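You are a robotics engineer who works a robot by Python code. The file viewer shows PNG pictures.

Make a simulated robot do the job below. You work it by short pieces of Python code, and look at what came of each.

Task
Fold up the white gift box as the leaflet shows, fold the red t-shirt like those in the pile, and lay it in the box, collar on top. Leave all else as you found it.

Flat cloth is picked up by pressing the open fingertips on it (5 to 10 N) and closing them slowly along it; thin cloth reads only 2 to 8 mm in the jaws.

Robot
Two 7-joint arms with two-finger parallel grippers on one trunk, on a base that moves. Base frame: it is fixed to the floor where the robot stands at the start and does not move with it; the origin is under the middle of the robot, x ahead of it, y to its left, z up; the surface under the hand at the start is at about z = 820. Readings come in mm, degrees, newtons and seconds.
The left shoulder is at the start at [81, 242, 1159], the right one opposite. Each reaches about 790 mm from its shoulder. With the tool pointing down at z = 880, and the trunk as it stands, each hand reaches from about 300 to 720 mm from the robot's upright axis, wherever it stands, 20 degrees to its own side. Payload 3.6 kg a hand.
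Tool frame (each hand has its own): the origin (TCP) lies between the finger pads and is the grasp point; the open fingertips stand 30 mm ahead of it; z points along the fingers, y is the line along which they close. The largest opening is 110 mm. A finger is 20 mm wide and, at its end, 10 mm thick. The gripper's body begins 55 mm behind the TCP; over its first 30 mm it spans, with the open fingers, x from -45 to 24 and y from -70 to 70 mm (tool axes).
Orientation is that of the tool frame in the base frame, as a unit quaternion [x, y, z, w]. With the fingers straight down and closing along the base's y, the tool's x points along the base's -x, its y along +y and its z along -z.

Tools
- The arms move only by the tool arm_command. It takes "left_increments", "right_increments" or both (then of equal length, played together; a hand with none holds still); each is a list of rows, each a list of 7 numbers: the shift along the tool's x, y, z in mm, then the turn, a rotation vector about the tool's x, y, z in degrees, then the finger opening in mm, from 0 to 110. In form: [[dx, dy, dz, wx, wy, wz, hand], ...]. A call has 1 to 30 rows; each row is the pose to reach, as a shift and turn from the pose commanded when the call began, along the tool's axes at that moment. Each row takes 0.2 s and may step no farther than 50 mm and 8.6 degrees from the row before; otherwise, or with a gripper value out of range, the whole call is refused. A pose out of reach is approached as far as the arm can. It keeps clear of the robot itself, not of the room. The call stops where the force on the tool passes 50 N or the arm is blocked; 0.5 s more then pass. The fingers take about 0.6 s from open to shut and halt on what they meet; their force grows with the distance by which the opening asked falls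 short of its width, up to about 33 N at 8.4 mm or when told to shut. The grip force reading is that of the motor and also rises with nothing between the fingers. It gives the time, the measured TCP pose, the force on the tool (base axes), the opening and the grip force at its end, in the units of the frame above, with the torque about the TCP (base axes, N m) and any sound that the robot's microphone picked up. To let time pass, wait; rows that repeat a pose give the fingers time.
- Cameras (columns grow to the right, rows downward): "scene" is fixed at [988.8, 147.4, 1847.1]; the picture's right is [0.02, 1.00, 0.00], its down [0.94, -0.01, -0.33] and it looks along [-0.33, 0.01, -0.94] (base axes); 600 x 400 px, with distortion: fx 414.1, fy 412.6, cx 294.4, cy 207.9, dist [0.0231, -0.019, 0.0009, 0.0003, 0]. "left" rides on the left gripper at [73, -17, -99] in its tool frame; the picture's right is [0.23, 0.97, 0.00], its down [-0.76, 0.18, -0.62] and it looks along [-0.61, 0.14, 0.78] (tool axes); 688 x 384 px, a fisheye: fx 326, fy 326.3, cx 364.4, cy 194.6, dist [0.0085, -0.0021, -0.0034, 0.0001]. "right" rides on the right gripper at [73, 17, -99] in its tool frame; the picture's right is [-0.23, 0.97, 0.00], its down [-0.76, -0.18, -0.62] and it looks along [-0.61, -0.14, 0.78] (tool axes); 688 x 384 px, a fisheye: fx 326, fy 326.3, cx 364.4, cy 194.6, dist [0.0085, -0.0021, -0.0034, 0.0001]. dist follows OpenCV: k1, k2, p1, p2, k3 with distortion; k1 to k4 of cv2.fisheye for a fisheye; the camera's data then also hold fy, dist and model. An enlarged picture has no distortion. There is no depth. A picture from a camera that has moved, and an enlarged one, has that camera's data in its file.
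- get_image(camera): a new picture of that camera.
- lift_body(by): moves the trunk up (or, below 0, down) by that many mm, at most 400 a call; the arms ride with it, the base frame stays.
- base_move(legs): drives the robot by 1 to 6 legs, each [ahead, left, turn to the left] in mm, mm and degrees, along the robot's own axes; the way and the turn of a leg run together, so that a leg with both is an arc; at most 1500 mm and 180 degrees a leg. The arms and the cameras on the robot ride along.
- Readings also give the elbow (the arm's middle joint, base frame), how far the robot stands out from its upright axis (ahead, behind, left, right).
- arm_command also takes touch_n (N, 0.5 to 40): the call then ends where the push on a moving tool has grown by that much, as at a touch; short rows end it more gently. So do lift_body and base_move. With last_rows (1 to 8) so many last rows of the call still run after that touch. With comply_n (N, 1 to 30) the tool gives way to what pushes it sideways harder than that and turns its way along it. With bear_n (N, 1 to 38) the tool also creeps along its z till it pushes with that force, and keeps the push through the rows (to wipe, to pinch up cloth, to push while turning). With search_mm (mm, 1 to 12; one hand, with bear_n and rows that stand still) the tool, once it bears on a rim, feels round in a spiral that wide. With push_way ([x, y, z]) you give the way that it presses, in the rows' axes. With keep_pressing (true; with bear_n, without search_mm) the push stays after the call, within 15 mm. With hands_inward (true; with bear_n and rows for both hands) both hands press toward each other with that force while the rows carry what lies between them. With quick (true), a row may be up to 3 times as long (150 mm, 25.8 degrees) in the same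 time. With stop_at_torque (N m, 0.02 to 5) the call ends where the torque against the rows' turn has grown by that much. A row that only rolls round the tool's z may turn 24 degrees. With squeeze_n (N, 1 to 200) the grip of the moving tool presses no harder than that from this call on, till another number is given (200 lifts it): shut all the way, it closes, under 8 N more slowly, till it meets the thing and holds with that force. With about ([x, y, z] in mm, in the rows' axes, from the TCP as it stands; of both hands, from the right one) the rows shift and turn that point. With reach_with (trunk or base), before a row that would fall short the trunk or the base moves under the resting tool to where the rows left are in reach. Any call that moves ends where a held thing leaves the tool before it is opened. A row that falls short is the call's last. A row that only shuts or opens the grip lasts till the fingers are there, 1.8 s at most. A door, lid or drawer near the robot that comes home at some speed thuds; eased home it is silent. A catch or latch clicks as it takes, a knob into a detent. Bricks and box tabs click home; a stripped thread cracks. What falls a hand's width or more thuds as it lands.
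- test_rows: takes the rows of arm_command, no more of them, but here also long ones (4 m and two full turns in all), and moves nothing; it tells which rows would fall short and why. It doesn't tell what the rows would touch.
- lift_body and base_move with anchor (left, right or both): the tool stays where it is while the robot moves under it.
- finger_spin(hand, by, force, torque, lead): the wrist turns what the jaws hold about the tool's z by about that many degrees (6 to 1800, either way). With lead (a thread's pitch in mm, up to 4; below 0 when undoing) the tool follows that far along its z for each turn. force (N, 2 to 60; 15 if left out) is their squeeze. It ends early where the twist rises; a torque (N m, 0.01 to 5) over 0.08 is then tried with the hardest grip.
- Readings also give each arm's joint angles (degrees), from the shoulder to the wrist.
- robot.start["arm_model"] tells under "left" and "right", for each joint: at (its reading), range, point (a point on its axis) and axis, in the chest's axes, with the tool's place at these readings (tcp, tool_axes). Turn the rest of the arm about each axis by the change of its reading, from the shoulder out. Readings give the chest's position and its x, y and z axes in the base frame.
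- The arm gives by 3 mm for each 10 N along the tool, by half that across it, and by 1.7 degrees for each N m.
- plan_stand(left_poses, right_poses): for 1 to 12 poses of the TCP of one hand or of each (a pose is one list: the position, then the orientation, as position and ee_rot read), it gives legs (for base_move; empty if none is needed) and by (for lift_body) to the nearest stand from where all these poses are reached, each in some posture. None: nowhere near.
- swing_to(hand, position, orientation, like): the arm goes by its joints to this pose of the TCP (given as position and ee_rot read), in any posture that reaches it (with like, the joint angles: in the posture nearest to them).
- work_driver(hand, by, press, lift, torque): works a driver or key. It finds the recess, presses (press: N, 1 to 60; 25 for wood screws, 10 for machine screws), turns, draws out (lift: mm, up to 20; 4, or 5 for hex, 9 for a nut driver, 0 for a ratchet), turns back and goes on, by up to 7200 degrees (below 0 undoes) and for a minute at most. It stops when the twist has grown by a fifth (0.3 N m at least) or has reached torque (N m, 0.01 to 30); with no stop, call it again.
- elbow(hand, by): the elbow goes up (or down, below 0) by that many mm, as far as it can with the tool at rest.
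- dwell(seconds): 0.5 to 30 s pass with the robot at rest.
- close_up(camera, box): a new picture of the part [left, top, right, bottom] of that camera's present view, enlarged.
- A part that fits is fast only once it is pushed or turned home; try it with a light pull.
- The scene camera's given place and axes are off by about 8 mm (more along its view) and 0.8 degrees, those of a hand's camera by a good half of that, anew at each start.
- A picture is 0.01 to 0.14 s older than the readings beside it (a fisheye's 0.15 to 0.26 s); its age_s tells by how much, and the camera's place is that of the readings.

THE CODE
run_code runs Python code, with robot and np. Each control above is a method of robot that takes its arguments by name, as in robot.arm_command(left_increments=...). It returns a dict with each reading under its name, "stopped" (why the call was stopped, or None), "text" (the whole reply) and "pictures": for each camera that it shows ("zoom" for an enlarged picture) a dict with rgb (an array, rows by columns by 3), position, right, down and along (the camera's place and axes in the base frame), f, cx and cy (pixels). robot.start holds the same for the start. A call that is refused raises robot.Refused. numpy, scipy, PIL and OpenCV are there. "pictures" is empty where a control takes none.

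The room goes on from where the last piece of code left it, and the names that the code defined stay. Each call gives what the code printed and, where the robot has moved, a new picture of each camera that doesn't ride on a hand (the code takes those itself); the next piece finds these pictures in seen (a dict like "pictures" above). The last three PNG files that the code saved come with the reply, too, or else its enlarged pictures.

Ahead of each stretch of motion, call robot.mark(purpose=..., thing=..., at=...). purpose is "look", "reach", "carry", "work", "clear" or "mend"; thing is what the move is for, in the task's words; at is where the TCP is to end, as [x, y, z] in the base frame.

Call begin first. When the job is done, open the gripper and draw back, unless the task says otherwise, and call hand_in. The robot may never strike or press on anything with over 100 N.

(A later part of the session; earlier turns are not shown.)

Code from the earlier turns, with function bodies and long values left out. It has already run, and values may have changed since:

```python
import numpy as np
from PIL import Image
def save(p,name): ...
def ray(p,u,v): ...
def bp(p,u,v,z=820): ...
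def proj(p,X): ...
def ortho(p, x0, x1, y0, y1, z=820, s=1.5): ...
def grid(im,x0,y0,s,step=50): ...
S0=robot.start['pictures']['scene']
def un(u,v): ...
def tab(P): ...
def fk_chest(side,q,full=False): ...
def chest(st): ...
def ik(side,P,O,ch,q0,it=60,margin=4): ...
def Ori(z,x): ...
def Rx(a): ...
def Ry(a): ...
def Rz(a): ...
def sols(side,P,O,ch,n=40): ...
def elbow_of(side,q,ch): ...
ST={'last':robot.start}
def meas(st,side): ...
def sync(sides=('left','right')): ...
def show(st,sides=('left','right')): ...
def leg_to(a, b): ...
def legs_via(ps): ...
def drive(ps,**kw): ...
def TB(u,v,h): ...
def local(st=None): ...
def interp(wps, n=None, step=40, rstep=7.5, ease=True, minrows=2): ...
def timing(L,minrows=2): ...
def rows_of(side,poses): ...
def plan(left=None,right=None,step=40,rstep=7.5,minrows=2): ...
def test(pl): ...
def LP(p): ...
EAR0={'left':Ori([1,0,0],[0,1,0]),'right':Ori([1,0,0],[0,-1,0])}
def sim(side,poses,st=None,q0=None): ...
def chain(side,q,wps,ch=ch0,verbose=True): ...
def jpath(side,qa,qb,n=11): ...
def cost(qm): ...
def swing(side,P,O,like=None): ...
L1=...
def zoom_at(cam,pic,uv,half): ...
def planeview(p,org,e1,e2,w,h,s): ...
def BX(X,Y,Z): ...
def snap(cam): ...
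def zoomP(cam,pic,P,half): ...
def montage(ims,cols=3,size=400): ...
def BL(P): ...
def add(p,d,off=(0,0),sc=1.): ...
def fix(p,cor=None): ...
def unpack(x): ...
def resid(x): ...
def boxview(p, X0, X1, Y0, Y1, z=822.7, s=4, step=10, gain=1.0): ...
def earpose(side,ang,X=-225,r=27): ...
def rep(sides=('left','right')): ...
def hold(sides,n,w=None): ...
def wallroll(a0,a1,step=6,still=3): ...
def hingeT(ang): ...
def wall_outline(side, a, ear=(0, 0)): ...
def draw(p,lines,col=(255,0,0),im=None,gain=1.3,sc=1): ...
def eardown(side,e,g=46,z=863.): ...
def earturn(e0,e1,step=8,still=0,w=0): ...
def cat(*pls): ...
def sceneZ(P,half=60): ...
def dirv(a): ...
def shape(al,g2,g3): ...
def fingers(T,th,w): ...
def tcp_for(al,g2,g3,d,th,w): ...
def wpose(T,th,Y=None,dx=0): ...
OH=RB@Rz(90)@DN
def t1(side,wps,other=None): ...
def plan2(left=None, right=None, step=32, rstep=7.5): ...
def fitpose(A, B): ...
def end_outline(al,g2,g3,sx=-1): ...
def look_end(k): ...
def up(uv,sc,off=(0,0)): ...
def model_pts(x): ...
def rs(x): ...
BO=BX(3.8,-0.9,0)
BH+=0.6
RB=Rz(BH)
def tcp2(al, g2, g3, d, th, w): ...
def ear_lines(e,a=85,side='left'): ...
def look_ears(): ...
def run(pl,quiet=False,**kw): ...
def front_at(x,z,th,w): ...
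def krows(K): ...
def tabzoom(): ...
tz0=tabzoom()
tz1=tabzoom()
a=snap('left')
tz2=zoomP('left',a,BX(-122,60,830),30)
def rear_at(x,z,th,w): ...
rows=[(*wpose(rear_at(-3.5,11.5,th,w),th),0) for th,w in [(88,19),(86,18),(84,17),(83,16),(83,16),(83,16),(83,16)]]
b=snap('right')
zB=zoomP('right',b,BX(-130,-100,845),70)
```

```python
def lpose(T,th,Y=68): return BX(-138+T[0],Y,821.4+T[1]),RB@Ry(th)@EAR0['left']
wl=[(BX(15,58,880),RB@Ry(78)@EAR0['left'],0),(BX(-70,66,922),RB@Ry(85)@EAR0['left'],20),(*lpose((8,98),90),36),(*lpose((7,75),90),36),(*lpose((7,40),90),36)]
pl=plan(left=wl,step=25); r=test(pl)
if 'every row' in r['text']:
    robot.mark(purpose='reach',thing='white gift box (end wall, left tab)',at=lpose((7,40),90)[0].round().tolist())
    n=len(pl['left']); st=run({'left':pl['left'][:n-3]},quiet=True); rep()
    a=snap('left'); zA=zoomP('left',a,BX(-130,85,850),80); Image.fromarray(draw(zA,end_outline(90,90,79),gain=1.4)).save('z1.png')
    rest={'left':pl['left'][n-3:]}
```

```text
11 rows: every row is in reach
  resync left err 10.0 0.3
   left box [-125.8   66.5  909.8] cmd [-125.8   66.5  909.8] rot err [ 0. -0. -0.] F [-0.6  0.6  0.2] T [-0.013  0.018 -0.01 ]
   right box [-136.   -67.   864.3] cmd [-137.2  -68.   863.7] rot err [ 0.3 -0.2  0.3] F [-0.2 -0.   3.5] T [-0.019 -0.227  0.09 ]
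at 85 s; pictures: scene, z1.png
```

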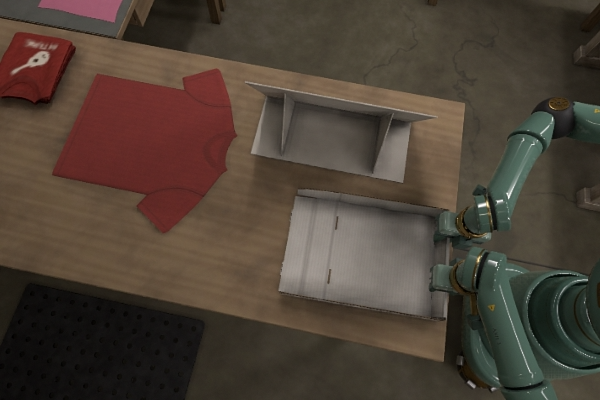

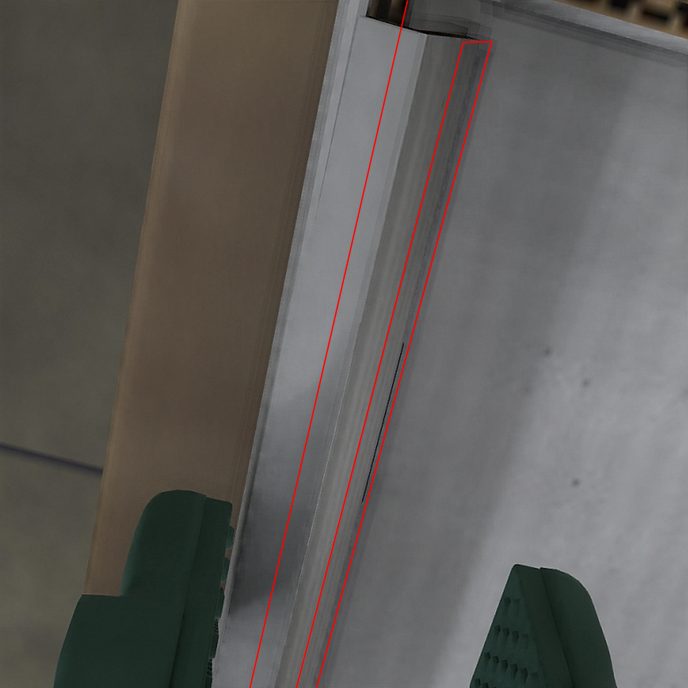

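```python
st=run({'left':[(*lpose((x,z),90),36) for x,z in [(4,85),(2,74),(2,60),(2.5,48),(2.5,40),(2.5,39)]]},touch_n=12,quiet=True); rep()
if not st['stopped']:
    robot.mark(purpose='work',thing='white gift box (tabs)',at=lpose((3,40),90)[0].round().tolist())
    L_=[(*lpose((x,39.5),90),w) for x,w in [(3,26),(3,18),(3,10),(2.5,0),(2,0),(2,0),(2,0),(2,0),(2,0)]]
    R_=[(*wpose(rear_at(-3.5,11.5,th,w),th),0) for th,w in [(83,16),(83,16),(83,16),(84,15),(86,14),(88,13),(88,13),(88,13),(88,13)]]
    st=run({'left':L_,'right':R_}); rep()
def both_zoom():
    a=snap('left'); zA=zoomP('left',a,BX(-133,100,845),75); b=snap('right'); zB=zoomP('right',b,BX(-133,-100,845),75)
    Image.fromarray(np.hstack([draw(zA,[],gain=1.4),draw(zB,[],gain=1.3)])).save('z1.png')
    Image.fromarray(draw(sceneZ(BX(-110,0,850),65),end_outline(90,90,90),sc=2)).save('z3.png')
both_zoom()
```

```text
left box [-135.    68.2  858.8] cmd [-135.5   68.   860.4] rot err [-0.   0.2 -0.2] F [ 0.1 -0.1  0.3] T [-0.002  0.01   0.01 ]
   right box [-136.2  -67.   864.3] cmd [-137.2  -68.   863.7] rot err [ 0.2 -0.2  0.1] F [-1.9  0.6  2.9] T [-0.002 -0.265  0.09 ]
t 89.9 stopped: None | base [904.4, 1025.8, -101.7]
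  left [865.0, 508.7, 859.6] F [-2.5, 0.6, -0.2] T [-0.29, 0.17, 0.04] w 8.5 g 27.9 q [76, 18, -76, 86, 105, -115, 14]
  right [730.6, 532.5, 863.4] F [1.1, 0.8, 4.3] T [0.44, -0.08, 0.02] w 8.5 g 33.3 q [77, 20, -78, 88, 105, -113, 10]
  >> left joints allow a turn about the tool's z of: [190.0, -190.0]
  >> right joints allow a turn about the tool's z of: [170.0, -190.0]
   left box [-135.2   69.1  859.6] cmd [-136.    68.   860.9] rot err [-0.1 -0.2  0. ] F [-0.1 -2.6 -0.2] T [-0.114 -0.316  0.04 ]
   right box [-134.2  -67.4  863.4] cmd [-136.1  -68.   863.1] rot err [0.3 1.  0. ] F [-1.   0.9  4.3] T [-0.001  0.447  0.02 ]
at 90 s; pictures: scene, z1.png, z3.png
```

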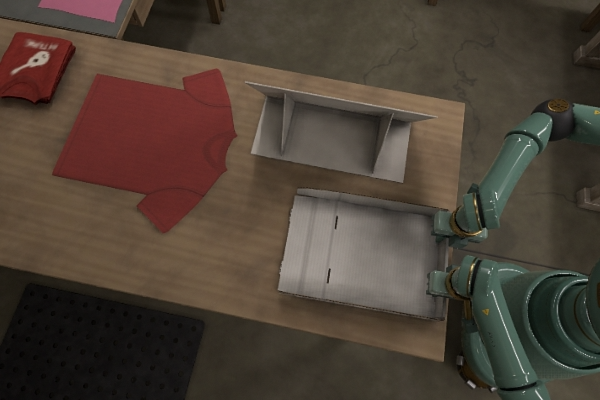

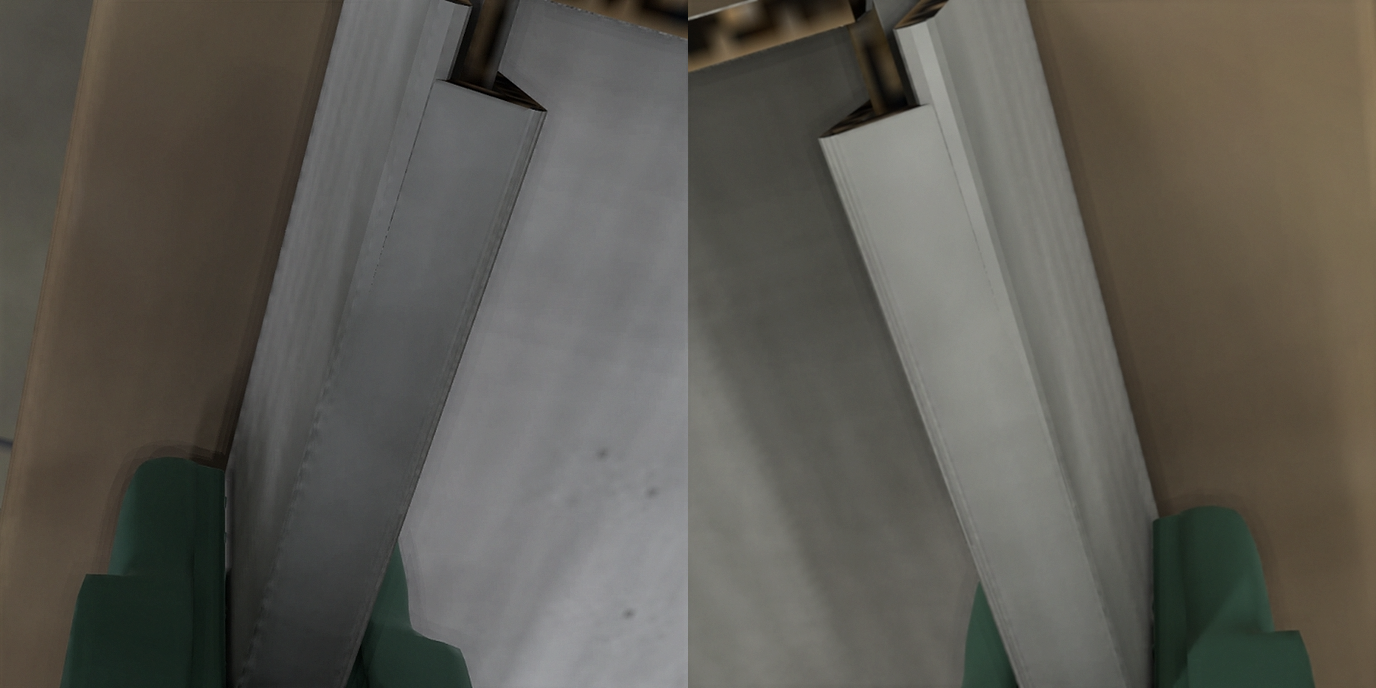

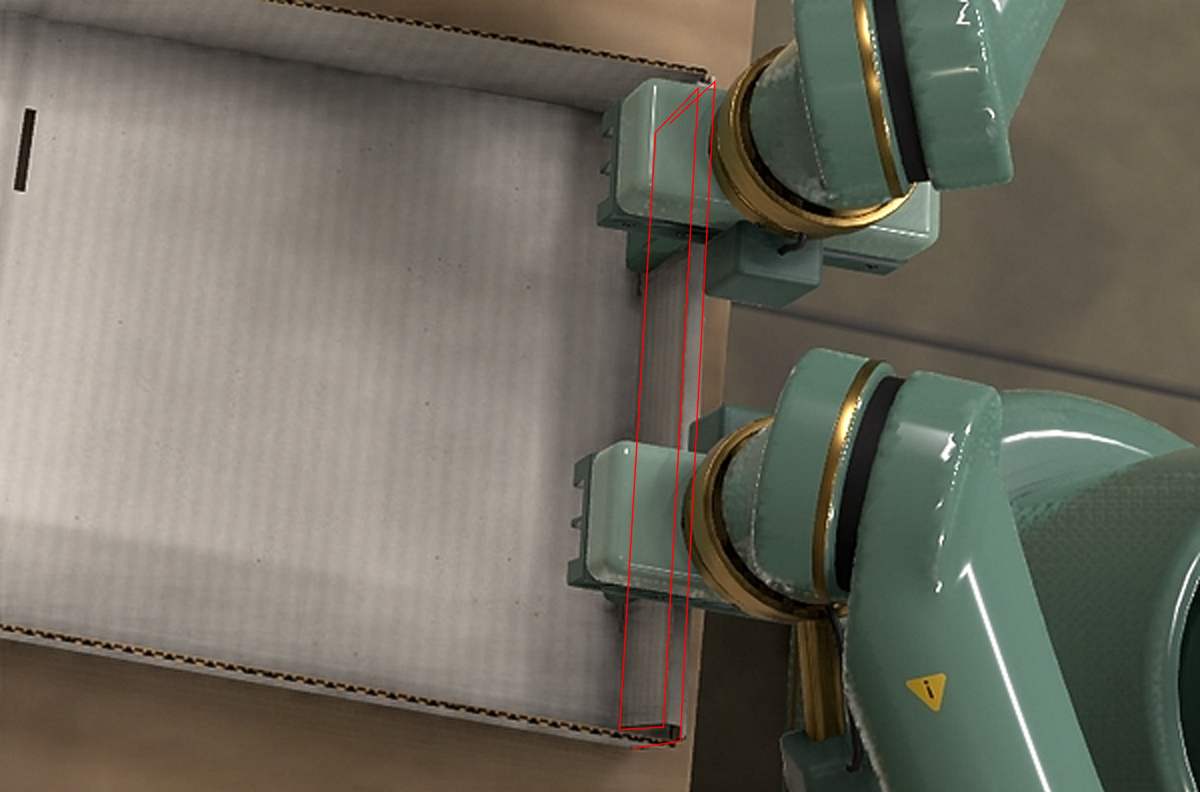

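```python
print(ST['last']['text']); print([k for k in ST['last'].keys()])
L_=[(*lpose((3,39.5),90),w) for w in (0,26,26,26)]
R_=[(*wpose((3.5,41),90),w) for w in (0,26,26,26)]
st=run({'left':L_,'right':R_}); rep(); both_zoom()
```

```text
t: 89.9
left_position: [865.0, 508.7, 859.6]
left_ee_rot: [0.996, -0.091, -0.001, 0.002]
left_contact_force: [-2.5, 0.6, -0.2]
left_mean force: [-2.69, 0.05, 0.27]
left_wrist_torque: [-0.29, 0.17, 0.04]
left_width: 8.5
left_grasp_force: 27.9
left_joint angles: [75.8, 17.9, -76.3, 86.0, 104.7, -114.8, 13.7]
left_elbow: [1136.2, 604.6, 1042.6]
right_position: [730.6, 532.5, 863.4]
right_ee_rot: [0.091, 0.996, -0.009, 0.002]
right_contact_force: [1.1, 0.8, 4.3]
right_mean force: [1.69, 0.35, 4.35]
right_wrist_torque: [0.44, -0.08, 0.02]
right_width: 8.5
right_grasp_force: 33.3
right_joint angles: [77.4, 20.4, -77.8, 87.7, 105.0, -112.7, 10.1]
right_elbow: [516.7, 734.9, 1049.9]
left joints allow a turn about the tool's z of: [190.0, -190.0]
right joints allow a turn about the tool's z of: [170.0, -190.0]
trunk travel left (down, up): [-275.0, 488.0]
robot x, y, heading: [904.4, 1025.8, -101.7]
stands out: [571.0, 302.0, 380.0, 392.0]
chest position: [893.5, 963.6, 1163.2]
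chest axes: [[-0.1973, -0.9654, -0.1705], [0.9797, -0.2002, 0.0], [-0.0341, -0.1671, 0.9854]]
['stopped', 'text', 't', 'left_position', 'left_ee_rot', 'left_contact_force', 'left_mean force', 'left_wrist_torque', 'left_width', 'left_grasp_force', 'left_joint angles', 'left_elbow', 'right_position', 'right_ee_rot', 'right_contact_force', 'right_mean force', 'right_wrist_torque', 'right_width', 'right_grasp_force', 'right_joint angles', 'right_elbow', "left joints allow a turn about the tool's z of", "right joints allow a turn about the tool's z of", 'trunk travel left (down, up)', 'robot x, y, heading', 'stands out', 'chest position', 'chest axes', 'pictures']
t 91.0 stopped: None | base [904.5, 1025.7, -101.6]
  left [865.5, 508.6, 858.7] F [0.3, 0.3, 0.2] T [0.01, 0.0, -0.03] w 25.6 g 0.0 q [76, 18, -76, 85, 105, -115, 13]
  right [729.7, 531.0, 861.6] F [0.6, -0.3, 0.5] T [-0.02, -0.01, 0.02] w 25.7 g 0.1 q [77, 20, -78, 86, 106, -113, 9]
  >> left joints allow a turn about the tool's z of: [190.0, -190.0]
  >> right joints allow a turn about the tool's z of: [170.0, -190.0]
   left box [-135.2   69.6  858.7] cmd [-135.    68.   860.9] rot err [-0.   0.2  0. ] F [-0.3  0.2  0.2] T [-0.002  0.01  -0.03 ]
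   right box [-132.6  -68.   861.6] cmd [-134.5  -68.   862.4] rot err [0.1 0.  0.1] F [0.2 0.6 0.5] T [ 0.013 -0.018  0.02 ]
at 91 s; pictures: scene, z1.png, z3.png
```

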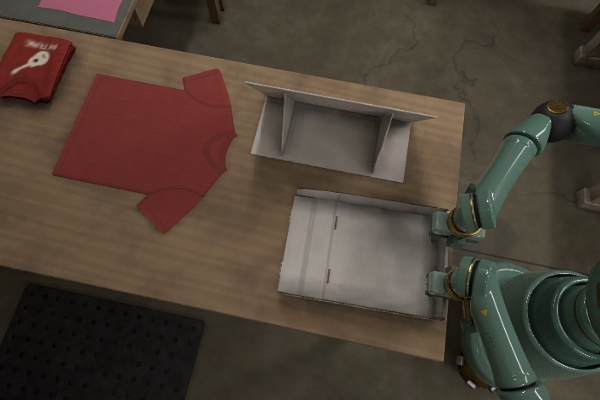

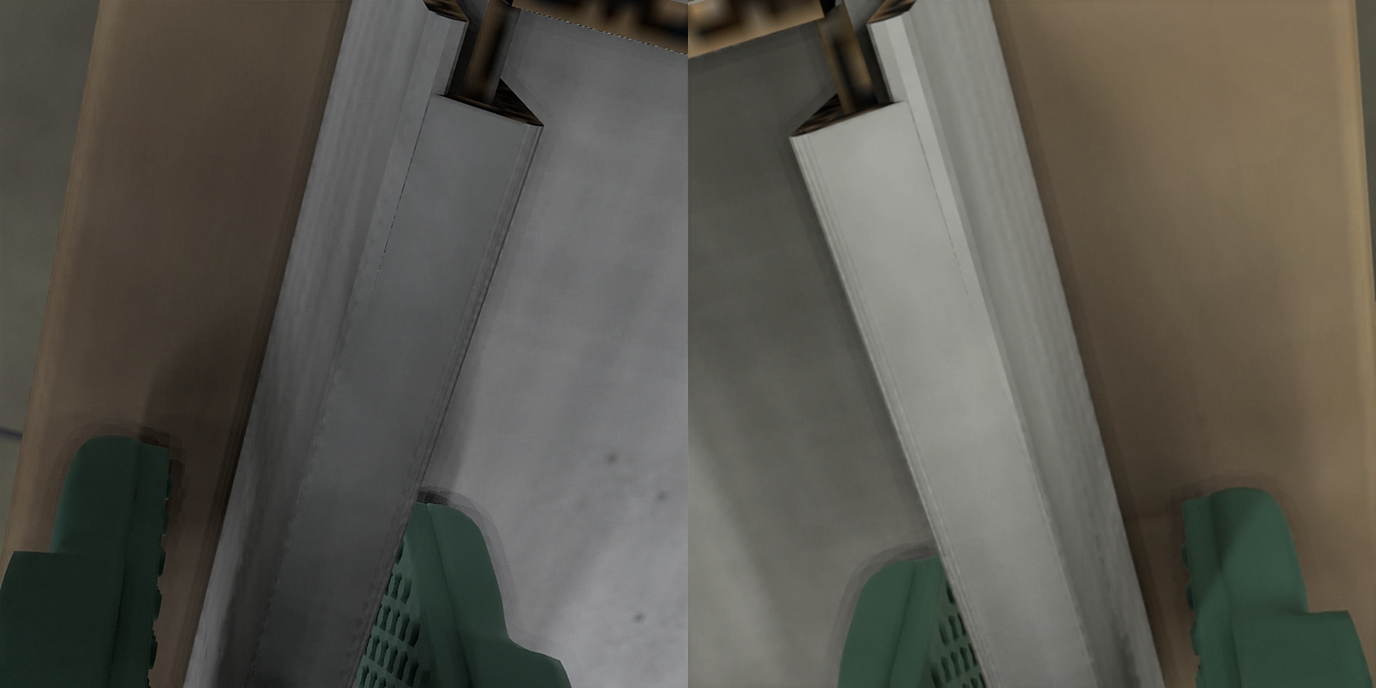

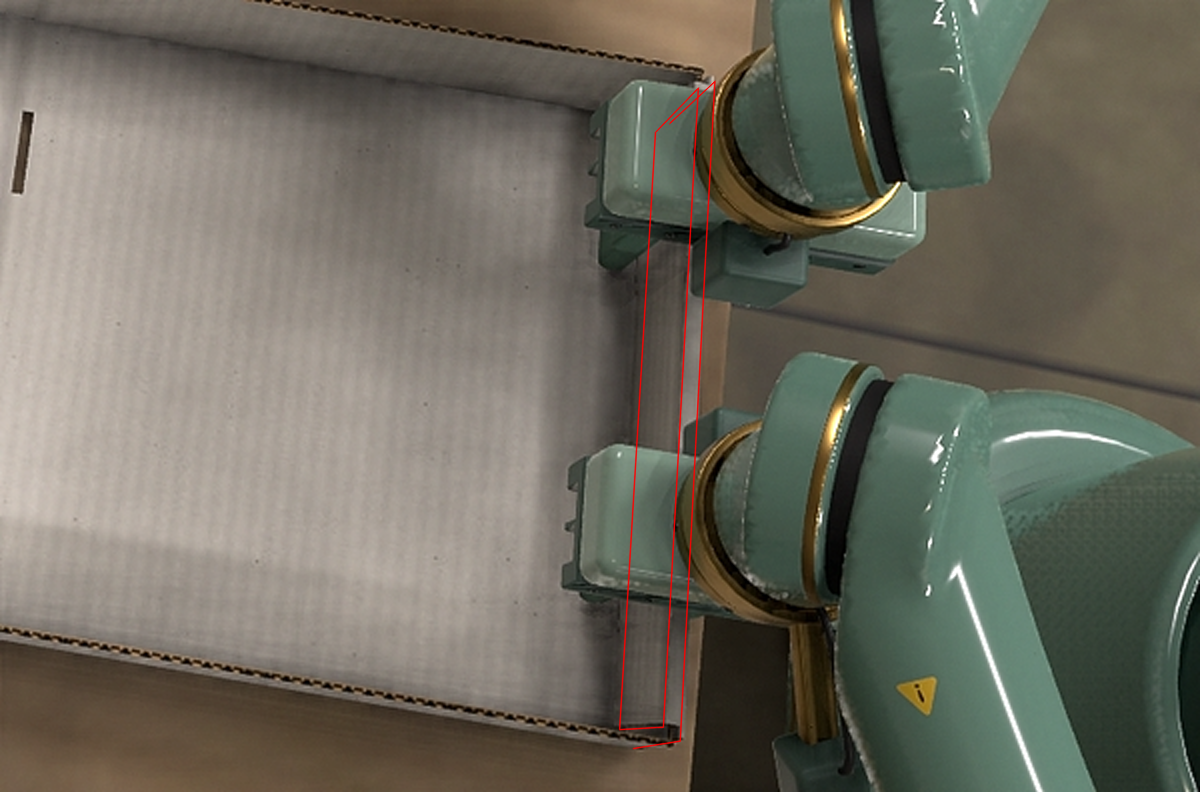

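```python
zs1=sceneZ(BX(-128,-45,830),17); zs2=sceneZ(BX(-128,105,840),17); print(zs1['f'])
Image.fromarray(np.hstack([draw(zs1,[],gain=1.8),draw(zs2,[],gain=1.8)])).save('z1.png')
a=snap('left'); zA=zoomP('left',a,BX(-134,128,868),40); b=snap('right'); zB=zoomP('right',b,BX(-134,-128,868),40)
def prof(Y):
    f=lambda x,z:BX(-138+x,Y,821.4+z)
    return [np.array([f(-1.4,0),f(-1.4,53),f(0,54.4),f(6.5,54.4),f(7.9,53),f(7.9,2.5)])]
Image.fromarray(np.hstack([draw(zA,prof(128),gain=1.6),draw(zB,prof(-128),gain=1.3)])).save('z2.png')
```

```text
4806.1
at 91 s; pictures: z1.png, z2.png
```

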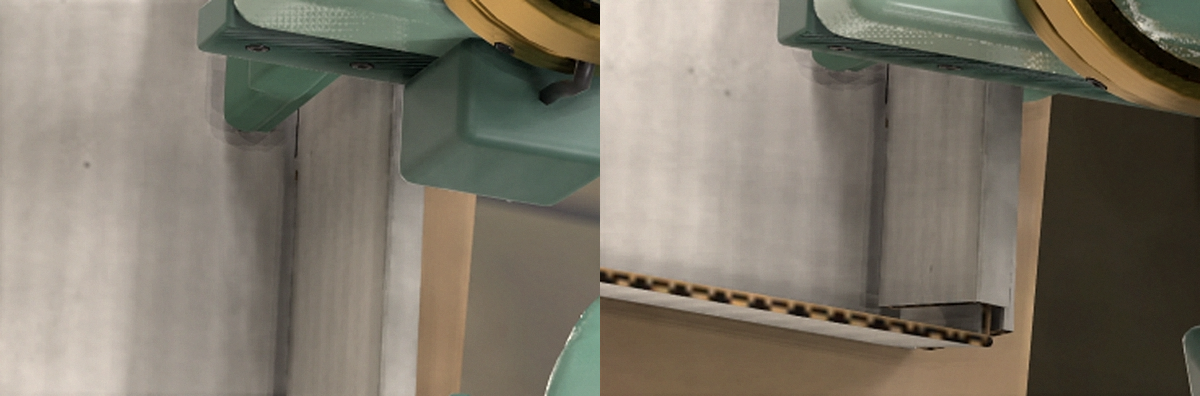

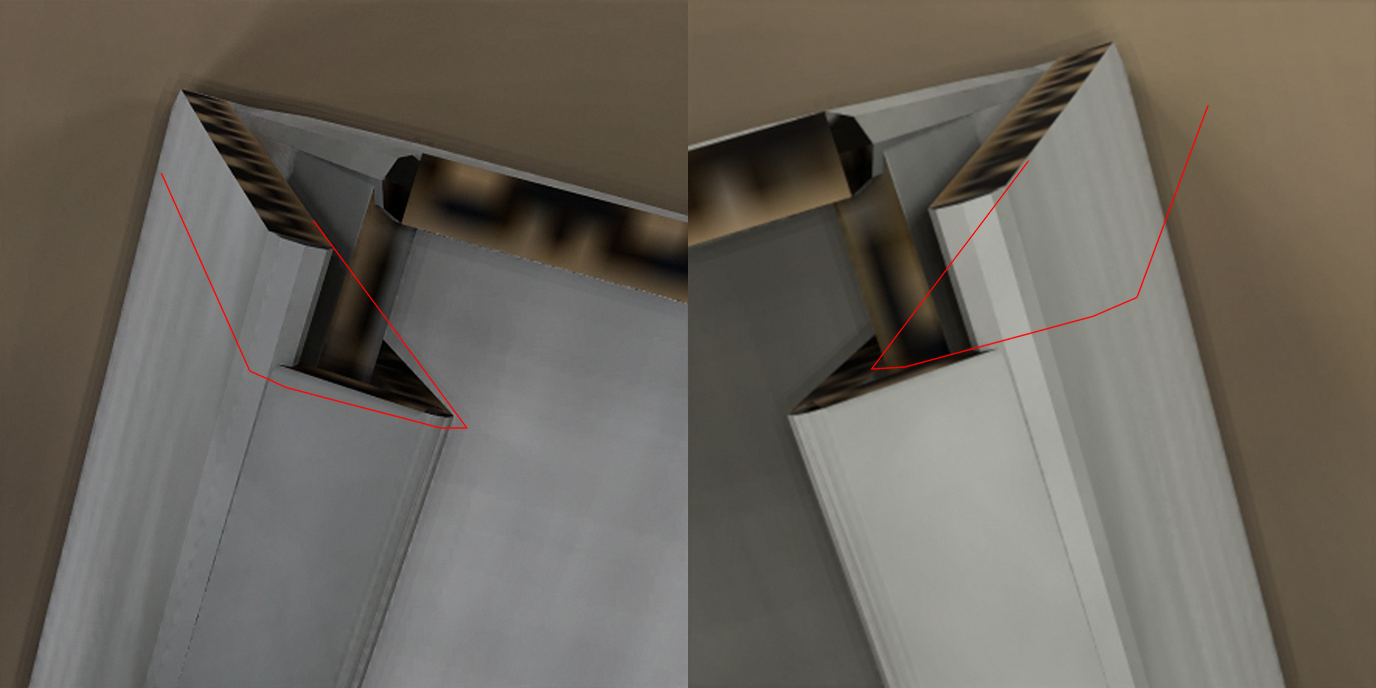

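```python
L_=[(*lpose((3.8,z),90),w) for z,w in [(48,20),(53,0),(53,0),(53,0),(53,0),(53,0)]]
R_=[(*wpose((3.8,z),90),w) for z,w in [(48,20),(53,0),(53,0),(53,0),(53,0),(53,0)]]
st=run({'left':L_,'right':R_},squeeze_n=10); rep()
zz=[50,47,44,41,38,35,32,32,32]
st=run({'left':[(*lpose((3.8,z),90),0) for z in zz],'right':[(*wpose((3.8,z),90),0) for z in zz]},touch_n=32); rep()
zs1=sceneZ(BX(-128,-45,830),17); zs2=sceneZ(BX(-128,105,840),17)
Image.fromarray(np.hstack([draw(zs1,[],gain=1.8),draw(zs2,[],gain=1.8)])).save('z1.png')
a=snap('left'); zA=zoomP('left',a,BX(-134,128,868),40); b=snap('right'); zB=zoomP('right',b,BX(-134,-128,868),40)
Image.fromarray(np.hstack([draw(zA,prof(128),gain=1.6),draw(zB,prof(-128),gain=1.3)])).save('z2.png')
```

```text
t 92.6 stopped: None | base [904.5, 1025.7, -101.6]
  left [865.5, 506.7, 873.3] F [0.0, -0.1, 1.2] T [-0.06, -0.02, 0.04] w 9.3 g 11.7 q [78, 18, -76, 86, 108, -116, 14]
  right [728.6, 530.2, 873.2] F [1.3, -0.4, 1.5] T [0.01, -0.04, 0.03] w 9.2 g 10.4 q [79, 20, -78, 86, 108, -114, 10]
  >> left joints allow a turn about the tool's z of: [200.0, -190.0]
  >> right joints allow a turn about the tool's z of: [170.0, -190.0]
   left box [-133.4   69.9  873.3] cmd [-134.2   68.   874.4] rot err [-0.1  0.2  0.1] F [0.1 0.  1.2] T [ 0.031 -0.055  0.04 ]
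   right box [-131.6  -69.   873.2] cmd [-134.2  -68.   874.4] rot err [0.1 0.  0.1] F [0.2 1.4 1.5] T [0.038 0.017 0.03 ]
t 94.5 stopped: None | base [904.5, 1025.7, -101.7]
  left [864.2, 506.8, 858.0] F [-0.7, -1.5, 16.3] T [-0.06, -0.01, 0.12] w 9.2 g 12.6 q [76, 18, -76, 85, 105, -114, 13]
  right [730.0, 530.6, 860.0] F [0.4, 1.5, 14.2] T [0.0, -0.05, 0.09] w 9.3 g 11.2 q [77, 20, -78, 85, 105, -112, 8]
  >> left joints allow a turn about the tool's z of: [190.0, -190.0]
  >> right joints allow a turn about the tool's z of: [170.0, -180.0]
  >> heard: click, click
   left box [-133.2   68.6  858. ] cmd [-134.2   68.   853.4] rot err [-0.5 -0.   0.4] F [ 1.6 -0.4 16.3] T [ 0.021 -0.057  0.12 ]
   right box [-132.3  -67.6  860. ] cmd [-134.2  -68.   853.4] rot err [ 0.4 -0.3  0.4] F [-1.5  0.1 14.2] T [0.049 0.009 0.09 ]
at 95 s; pictures: scene, z1.png, z2.png
```

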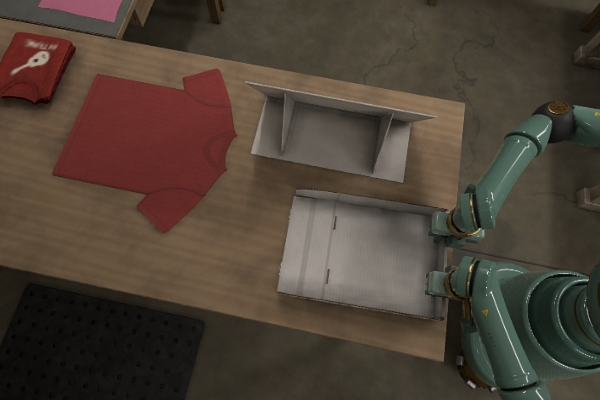

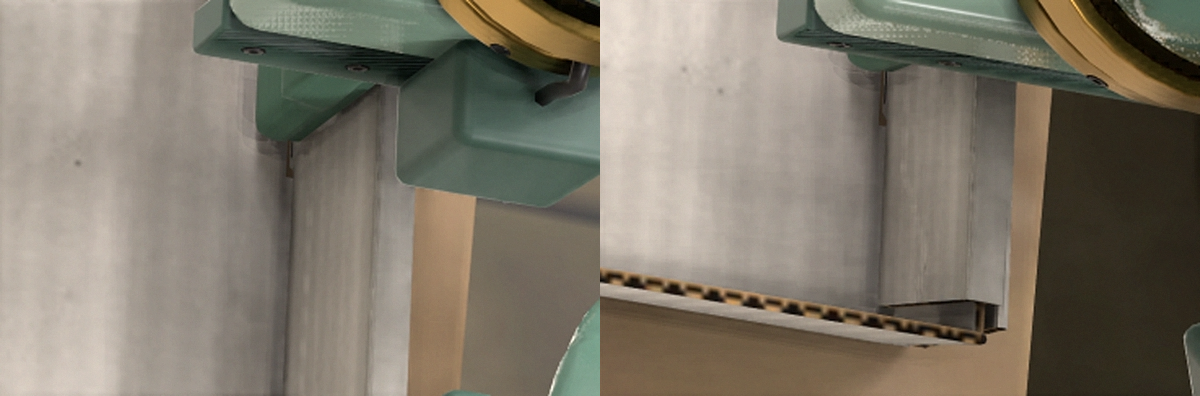

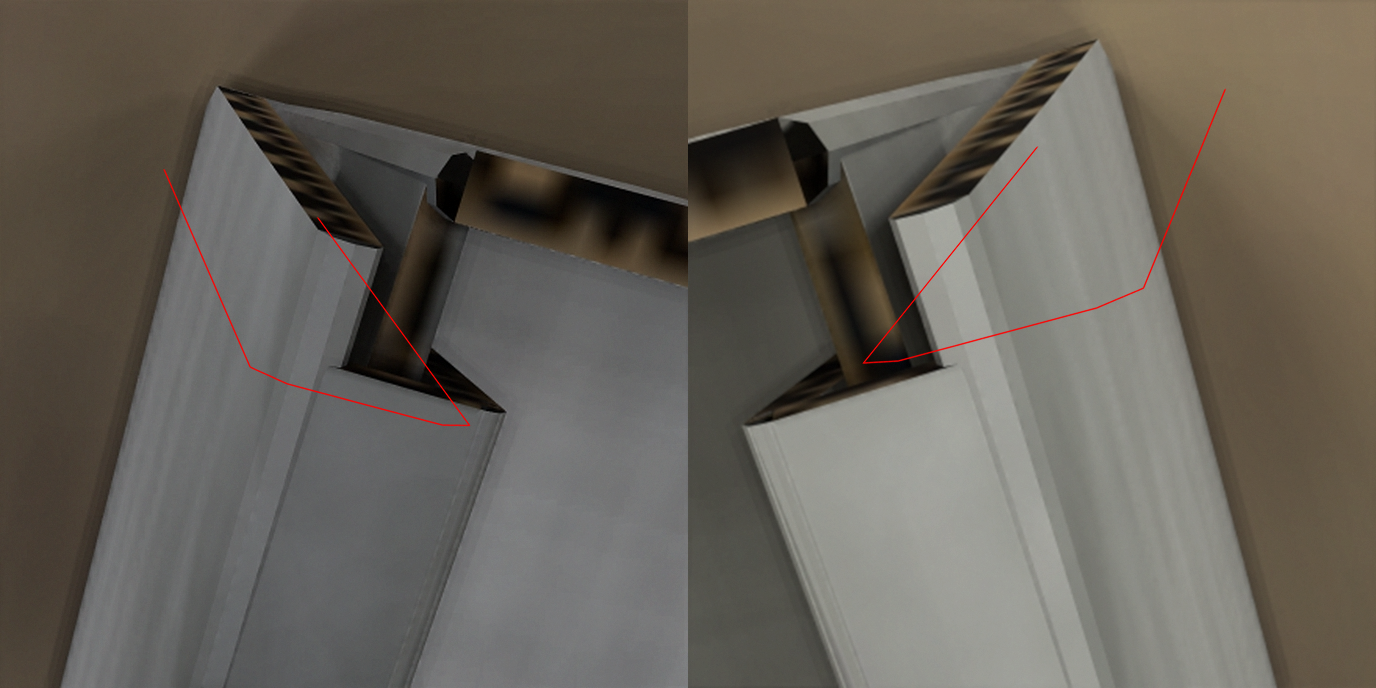

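```python
def tri(obs):
    A=np.zeros((3,3)); b=np.zeros(3)
    for p,uv in obs:
        q=fix(p); d=ray(q,*uv); M=np.eye(3)-np.outer(d,d); A+=M; b+=M@q['position']
    X=np.linalg.solve(A,b); return X,[np.linalg.norm(np.cross(X-fix(p)['position'],ray(fix(p),*uv))).round(1) for p,uv in obs]
S0['cam']='scene'; S0['pose']=None
L1['cam']='left'; L1['pose']=(np.array([280.8,412.1,953.7]),Rz(-12)@Rz(-15)@Ry(-5)@Rx(-90)@EAR0['left'])
LTL,e1=tri([(S0,(434,116)),(L1,(687-219,383-208))]); LTR,e2=tri([(S0,(245,81)),(L1,(687-503,383-304))])
print(LTL.round(),e1,BL(LTL).round(),LTR.round(),e2,BL(LTR).round())
o,Rb=local(); print('axis',BL(o).round())
P0,O0=meas(ST['last'],'right'); Pl=BL(P0); print(Pl)
for turn in (179,165):
    wr=[(BX(Pl[0],Pl[1],885),O0,0)]+[(BX(Pl[0]+96*s,Pl[1],885),Rz(turn*s)@O0,0) for s in (.25,.5,.75,1)]+[(BX(Pl[0]+96,Pl[1],858),Rz(turn)@O0,0)]
    wl=[(BX(-134,75,930),OH,30)]+[(BX(-250,300,990),OH,30)]*5
    print(turn,t1('right',wr,wl))
```

```text
[ 524.  459. 1083.] [np.float64(1.9), np.float64(1.9)] [ -24. -257. 1083.] [ 437.   57. 1085.] [np.float64(0.5), np.float64(0.5)] [ 386. -270. 1085.]
axis [-651.   14.    0.]
[-132.25141994  -67.64778618  860.        ]
179 right hand would fall short: row 5, 6 (row 5: joint 7 at its end (1 is at the shoulder); short by 9.0 mm and 14.0 degrees; another posture of the arm 
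165 right hand would fall short: row 5, 6 (row 5: joint 7 at its end (1 is at the shoulder); short by 2.0 mm and 3.0 degrees; another posture of the arm r
at 95 s; pictures: scene
```

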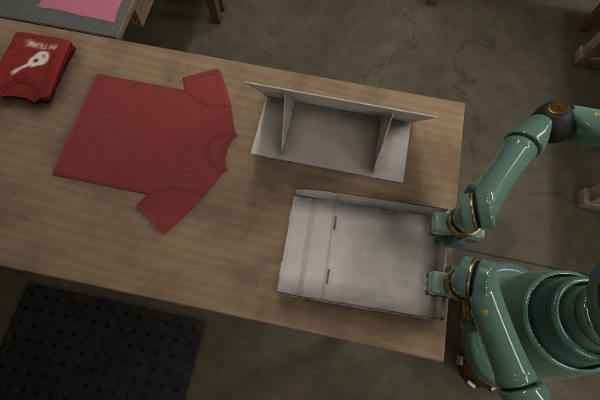

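```python
PL0,OL0=meas(ST['last'],'left'); PLl=BL(PL0); OL=RB@Ry(90)@EAR0['left']; OR=RB@Ry(90)@EAR0['right']
ZG=858.5
wr=[(BX(-133,-68,862),OR,30),(BX(-133,-70,925),OR,30),(BX(-220,-200,955),OR,30),(BX(-295,-290,955),OR,30)]
pr=plan(right=wr,step=32)['right']
pr=[(BX(-133,-68,859),OR,30)]+pr
l0=[(BX(-133.3,68.5,z),OL,0) for z in (856,858,858.5,858.5,858.5)]
f,L=interp([l0[-1],(BX(-133.3,70,882),Rz(4)@OL,0),(BX(-133,110,885),Rz(90)@OL,0)],step=20,rstep=7.5); pl_=l0+[f(s) for s in timing(L)]
pr+= [pr[-1]]*(len(pl_)-len(pr)); pl={'left':pl_,'right':pr}; r=test(pl)
# second half, as it will look from the next stand
sh=np.array([151,-124,0.])
print(t1('left',[pl_[6],pl_[-1],(BX(*(np.array([70,-44,885])-sh)),Rz(135)@OL,0),(BX(*(np.array([123,-73,885])-sh)),Rz(179)@OL,0),(BX(*(np.array([123,-73,857])-sh)),Rz(179)@OL,0)],[pr[3]]+[pr[-1]]*4))
```

```text
19 rows: every row is in reach
every row is in reach
at 95 s; pictures: scene
```

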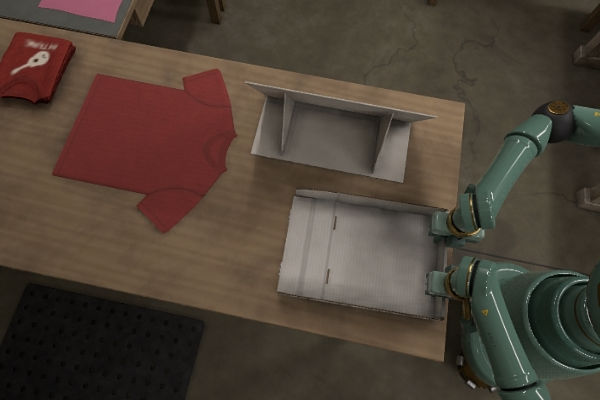

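```python
robot.mark(purpose='carry',thing='white gift box (turn it round)',at=BX(123,-73,ZG).round().tolist())
st=run(pl,squeeze_n=200); rep()
Image.fromarray(np.vstack([snap('left')['rgb'],snap('right')['rgb']])).save('l.png')
```

```text
t 98.8 stopped: None | base [904.5, 1025.7, -101.6]
  left [905.6, 499.5, 882.8] F [0.5, 0.4, -0.4] T [0.09, 0.1, -0.03] w 8.8 g 32.8 q [86, 26, -86, 91, 112, -107, 100]
  right [539.2, 728.8, 954.8] F [0.1, -0.2, 0.2] T [-0.01, 0.0, 0.0] w 30.3 g 0.0 q [81, 74, -72, 134, 124, -114, 6]
  >> left joints allow a turn about the tool's z of: [290.0, -80.0]
  >> right joints allow a turn about the tool's z of: [170.0, -210.0]
   left box [-133.6  110.7  882.8] cmd [-133.  110.  885.] rot err [ 0.1  0.1 -0.2] F [-0.5  0.4 -0.4] T [-0.115  0.07  -0.03 ]
   right box [-292.5 -291.3  954.8] cmd [-295. -290.  955.] rot err [-0.   0.1  0. ] F [0.2 0.1 0.2] T [ 0.002 -0.01   0.   ]
at 99 s; pictures: scene, l.png
```

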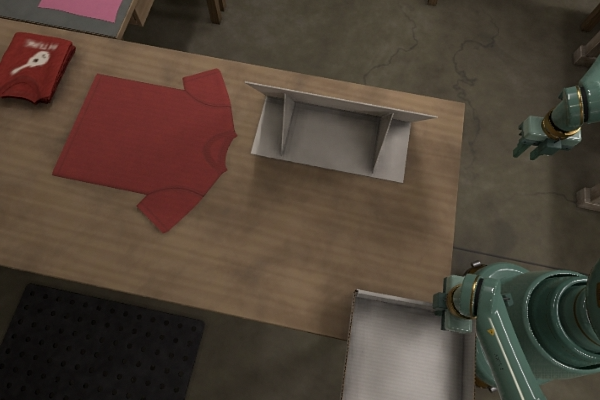

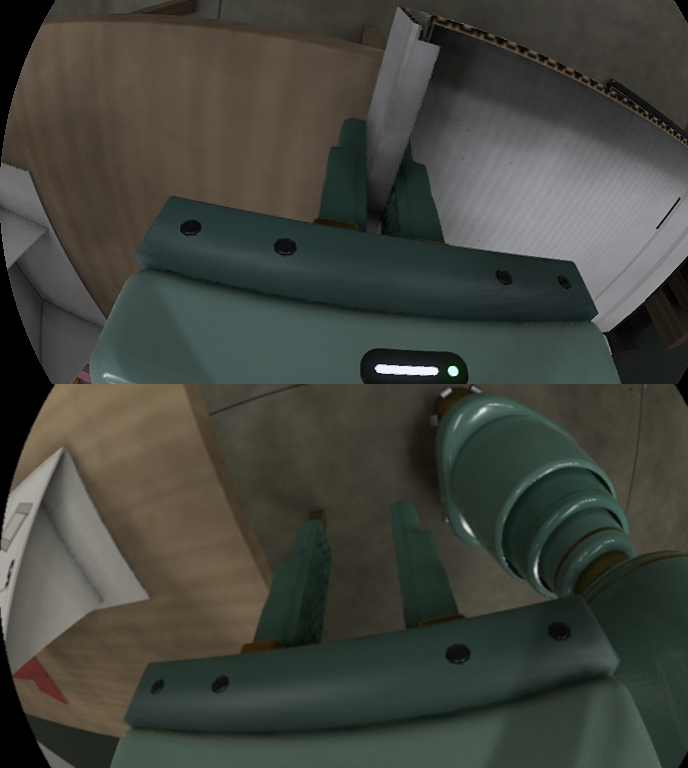

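```python
x,y,h=ST['last']['robot x, y, heading']; t=np.array([x,y,0])+RB@sh
print(BL(ST['last']['right_elbow']))
st=drive([(t[0],t[1],h)]); rep()
# sag: far slot as seen by the left camera
a=snap('left'); P,O=meas(st,'left')
def held(X,Y,Z): return P+O@OL.T@RB@(np.array([X,Y,Z])-np.array([-134.75,68.5,858.0]))
lines=[np.array([held(131.3,88,822.7),held(131.3,51.5,822.7)]),np.array([held(248,125,822.7),held(248,-125,822.7)]),np.array([held(-134.5,131,874),held(134.5,131,874)])]
z=zoomP('left',a,held(160,70,822.7),45); Image.fromarray(draw(z,lines)).save('z1.png')
pl=plan(left=[(BX(70,-44,887),Rz(135)@OL,0),(BX(123,-73,885),Rz(179)@OL,0)],step=20); test(pl)
```

```text
[-468.74291101 -518.40018655 1131.4       ]
[[153.41603083147905, -120.99802264464772, 0.0]]
t 101.4 stopped: None | base [756.0, 898.0, -101.7]
  left [755.9, 372.0, 883.3] F [0.6, 0.2, -0.5] T [0.08, 0.11, 0.02] w 8.8 g 32.9 q [86, 26, -86, 91, 112, -107, 99]
  right [390.8, 604.2, 956.2] F [0.6, 0.0, -1.0] T [-0.01, 0.02, 0.03] w 30.3 g 0.1 q [81, 74, -72, 134, 124, -114, 6]
   left box [ 19.  -13.4 883.3] cmd [ 19.  -13.4 883.3] rot err [-0. -0.  0.] F [-0.3  0.6 -0.5] T [-0.123  0.059  0.02 ]
   right box [-143.  -414.6  956.2] cmd [-143.  -414.6  956.2] rot err [ 0. -0.  0.] F [-0.1  0.6 -1. ] T [-0.018 -0.013  0.03 ]
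13 rows: every row is in reach
at 101 s; pictures: scene, z1.png
```

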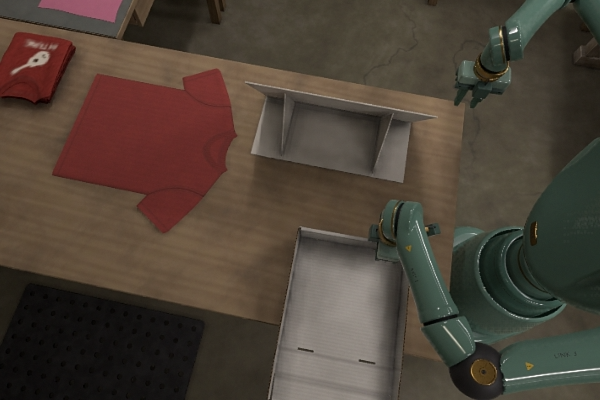

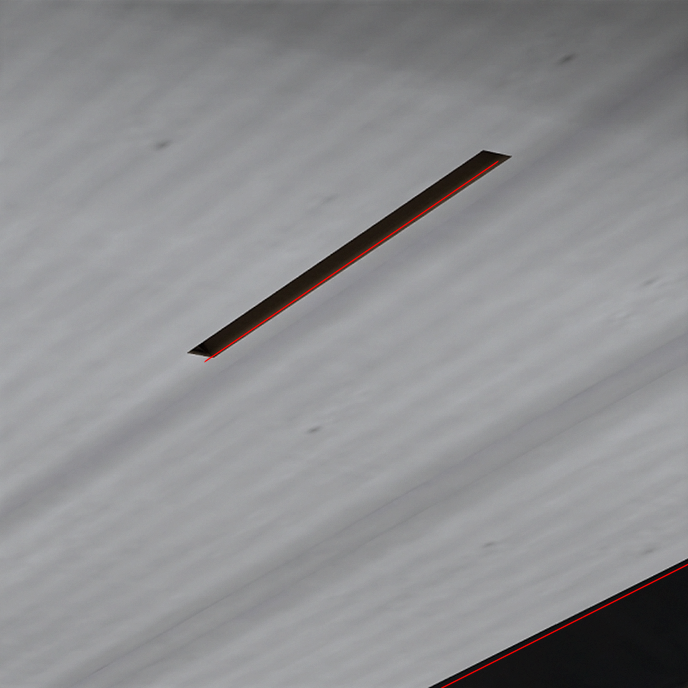

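```python
OLt=Rz(179)@OL
pl=plan(left=[(BX(70,-44,887),Rz(135)@OL,0),(BX(121,-72,880),Rz(175)@OL,0),(BX(123,-73,868),OLt,0),(BX(123,-73,860),OLt,0)],step=16)
st=run(pl); rep(['left'])
st=run({'left':[(BX(123,-73,z),OLt,w) for z,w in [(859.5,30),(859.5,30),(868,30),(895,30),(920,30),(928,30)]]}); rep(['left'])
z=sceneZ(BX(-50,0,840),100); Image.fromarray(draw(z,[],sc=2)).save('z2.png'); ZB2=z
```

```text
t 104.5 stopped: None | base [756.1, 898.2, -101.7]
  left [677.8, 280.0, 860.7] F [-0.3, 0.0, -0.3] T [-0.03, -0.11, -0.02] w 8.8 g 33.3 q [89, 0, -92, 40, 114, -97, 160]
  >> left joints allow a turn about the tool's z of: [330.0, -10.0]
   left box [123.7 -73.4 860.7] cmd [123. -73. 860.] rot err [ 0.1  0.  -0.4] F [ 0.1 -0.3 -0.3] T [ 0.114 -0.01  -0.02 ]
t 106.4 stopped: None | base [756.1, 898.2, -101.7]
  left [677.7, 280.9, 928.5] F [-0.3, -0.1, -0.8] T [0.03, 0.01, -0.01] w 29.8 g 0.1 q [96, 2, -90, 47, 120, -105, 167]
  >> left joints allow a turn about the tool's z of: [340.0, -10.0]
   left box [122.8 -73.7 928.5] cmd [123. -73. 928.] rot err [ 0.1  0.  -0.4] F [ 0.2 -0.3 -0.8] T [-0.015  0.028 -0.01 ]
at 106 s; pictures: scene, z2.png
```

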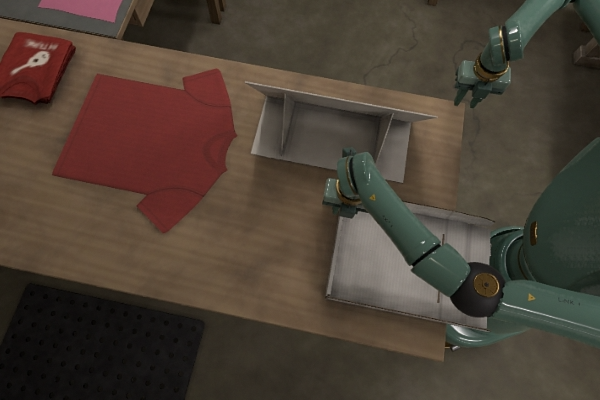

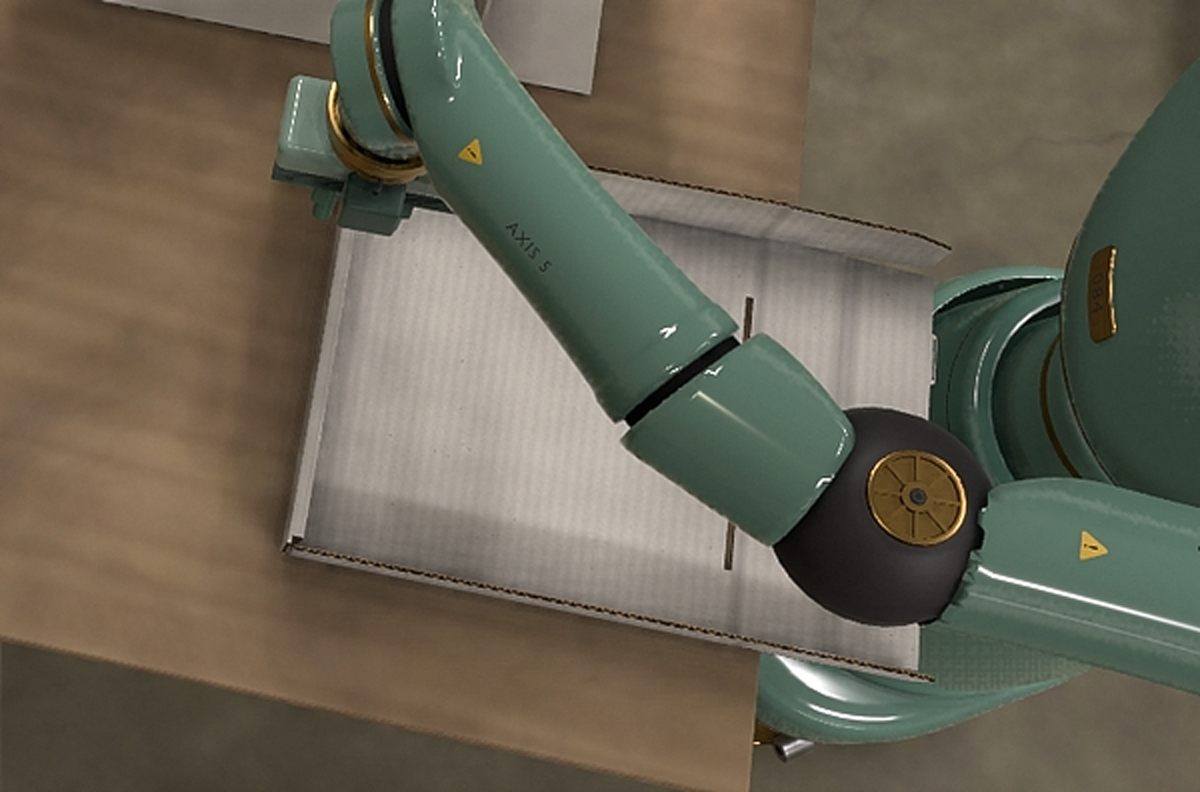

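```python
robot.mark(purpose='reach',thing='white gift box (second pair of ears)',at=BX(-190,131,863).round().tolist())
t=BX(-664,0,0); st=drive([(t[0],t[1],-101.8)]); rep()
z=sceneZ(BX(-40,0,840),95); ZB2=z
BO_old,BH_old=BO.copy(),BH
BO=BX(-9.7,-1.7,0); BH-=1.4; RB=Rz(BH)
sl=[np.array([BX(-131.3,88*s,822.7),BX(-131.3,51.5*s,822.7)]) for s in (1,-1)]
Image.fromarray(draw(z,wall_outline('left',86)+wall_outline('right',86)+end_outline(0,0,0)+sl,sc=2)).save('z2.png')
```

```text
[[-167.9, 105.1, -0.1]]
t 108.5 stopped: None | base [891.4, 1035.2, -101.8]
  left [810.5, 419.3, 927.4] F [0.0, 0.5, 1.1] T [0.0, -0.01, 0.0] w 29.8 g 0.0 q [96, 3, -90, 47, 120, -105, 167]
  right [524.6, 742.7, 953.6] F [0.4, -0.5, -0.1] T [-0.03, -0.02, 0.01] w 30.3 g 0.0 q [81, 74, -72, 134, 124, -114, 6]
   left box [-37.4  31.7 927.4] cmd [-37.4  31.7 927.4] rot err [0. 0. 0.] F [-0.5 -0.1  1.1] T [0.01  0.002 0.   ]
   right box [-303.5 -308.2  953.6] cmd [-303.5 -308.2  953.6] rot err [-0.  0.  0.] F [ 0.4  0.5 -0.1] T [ 0.025 -0.026  0.01 ]
at 108 s; pictures: scene, z2.png
```

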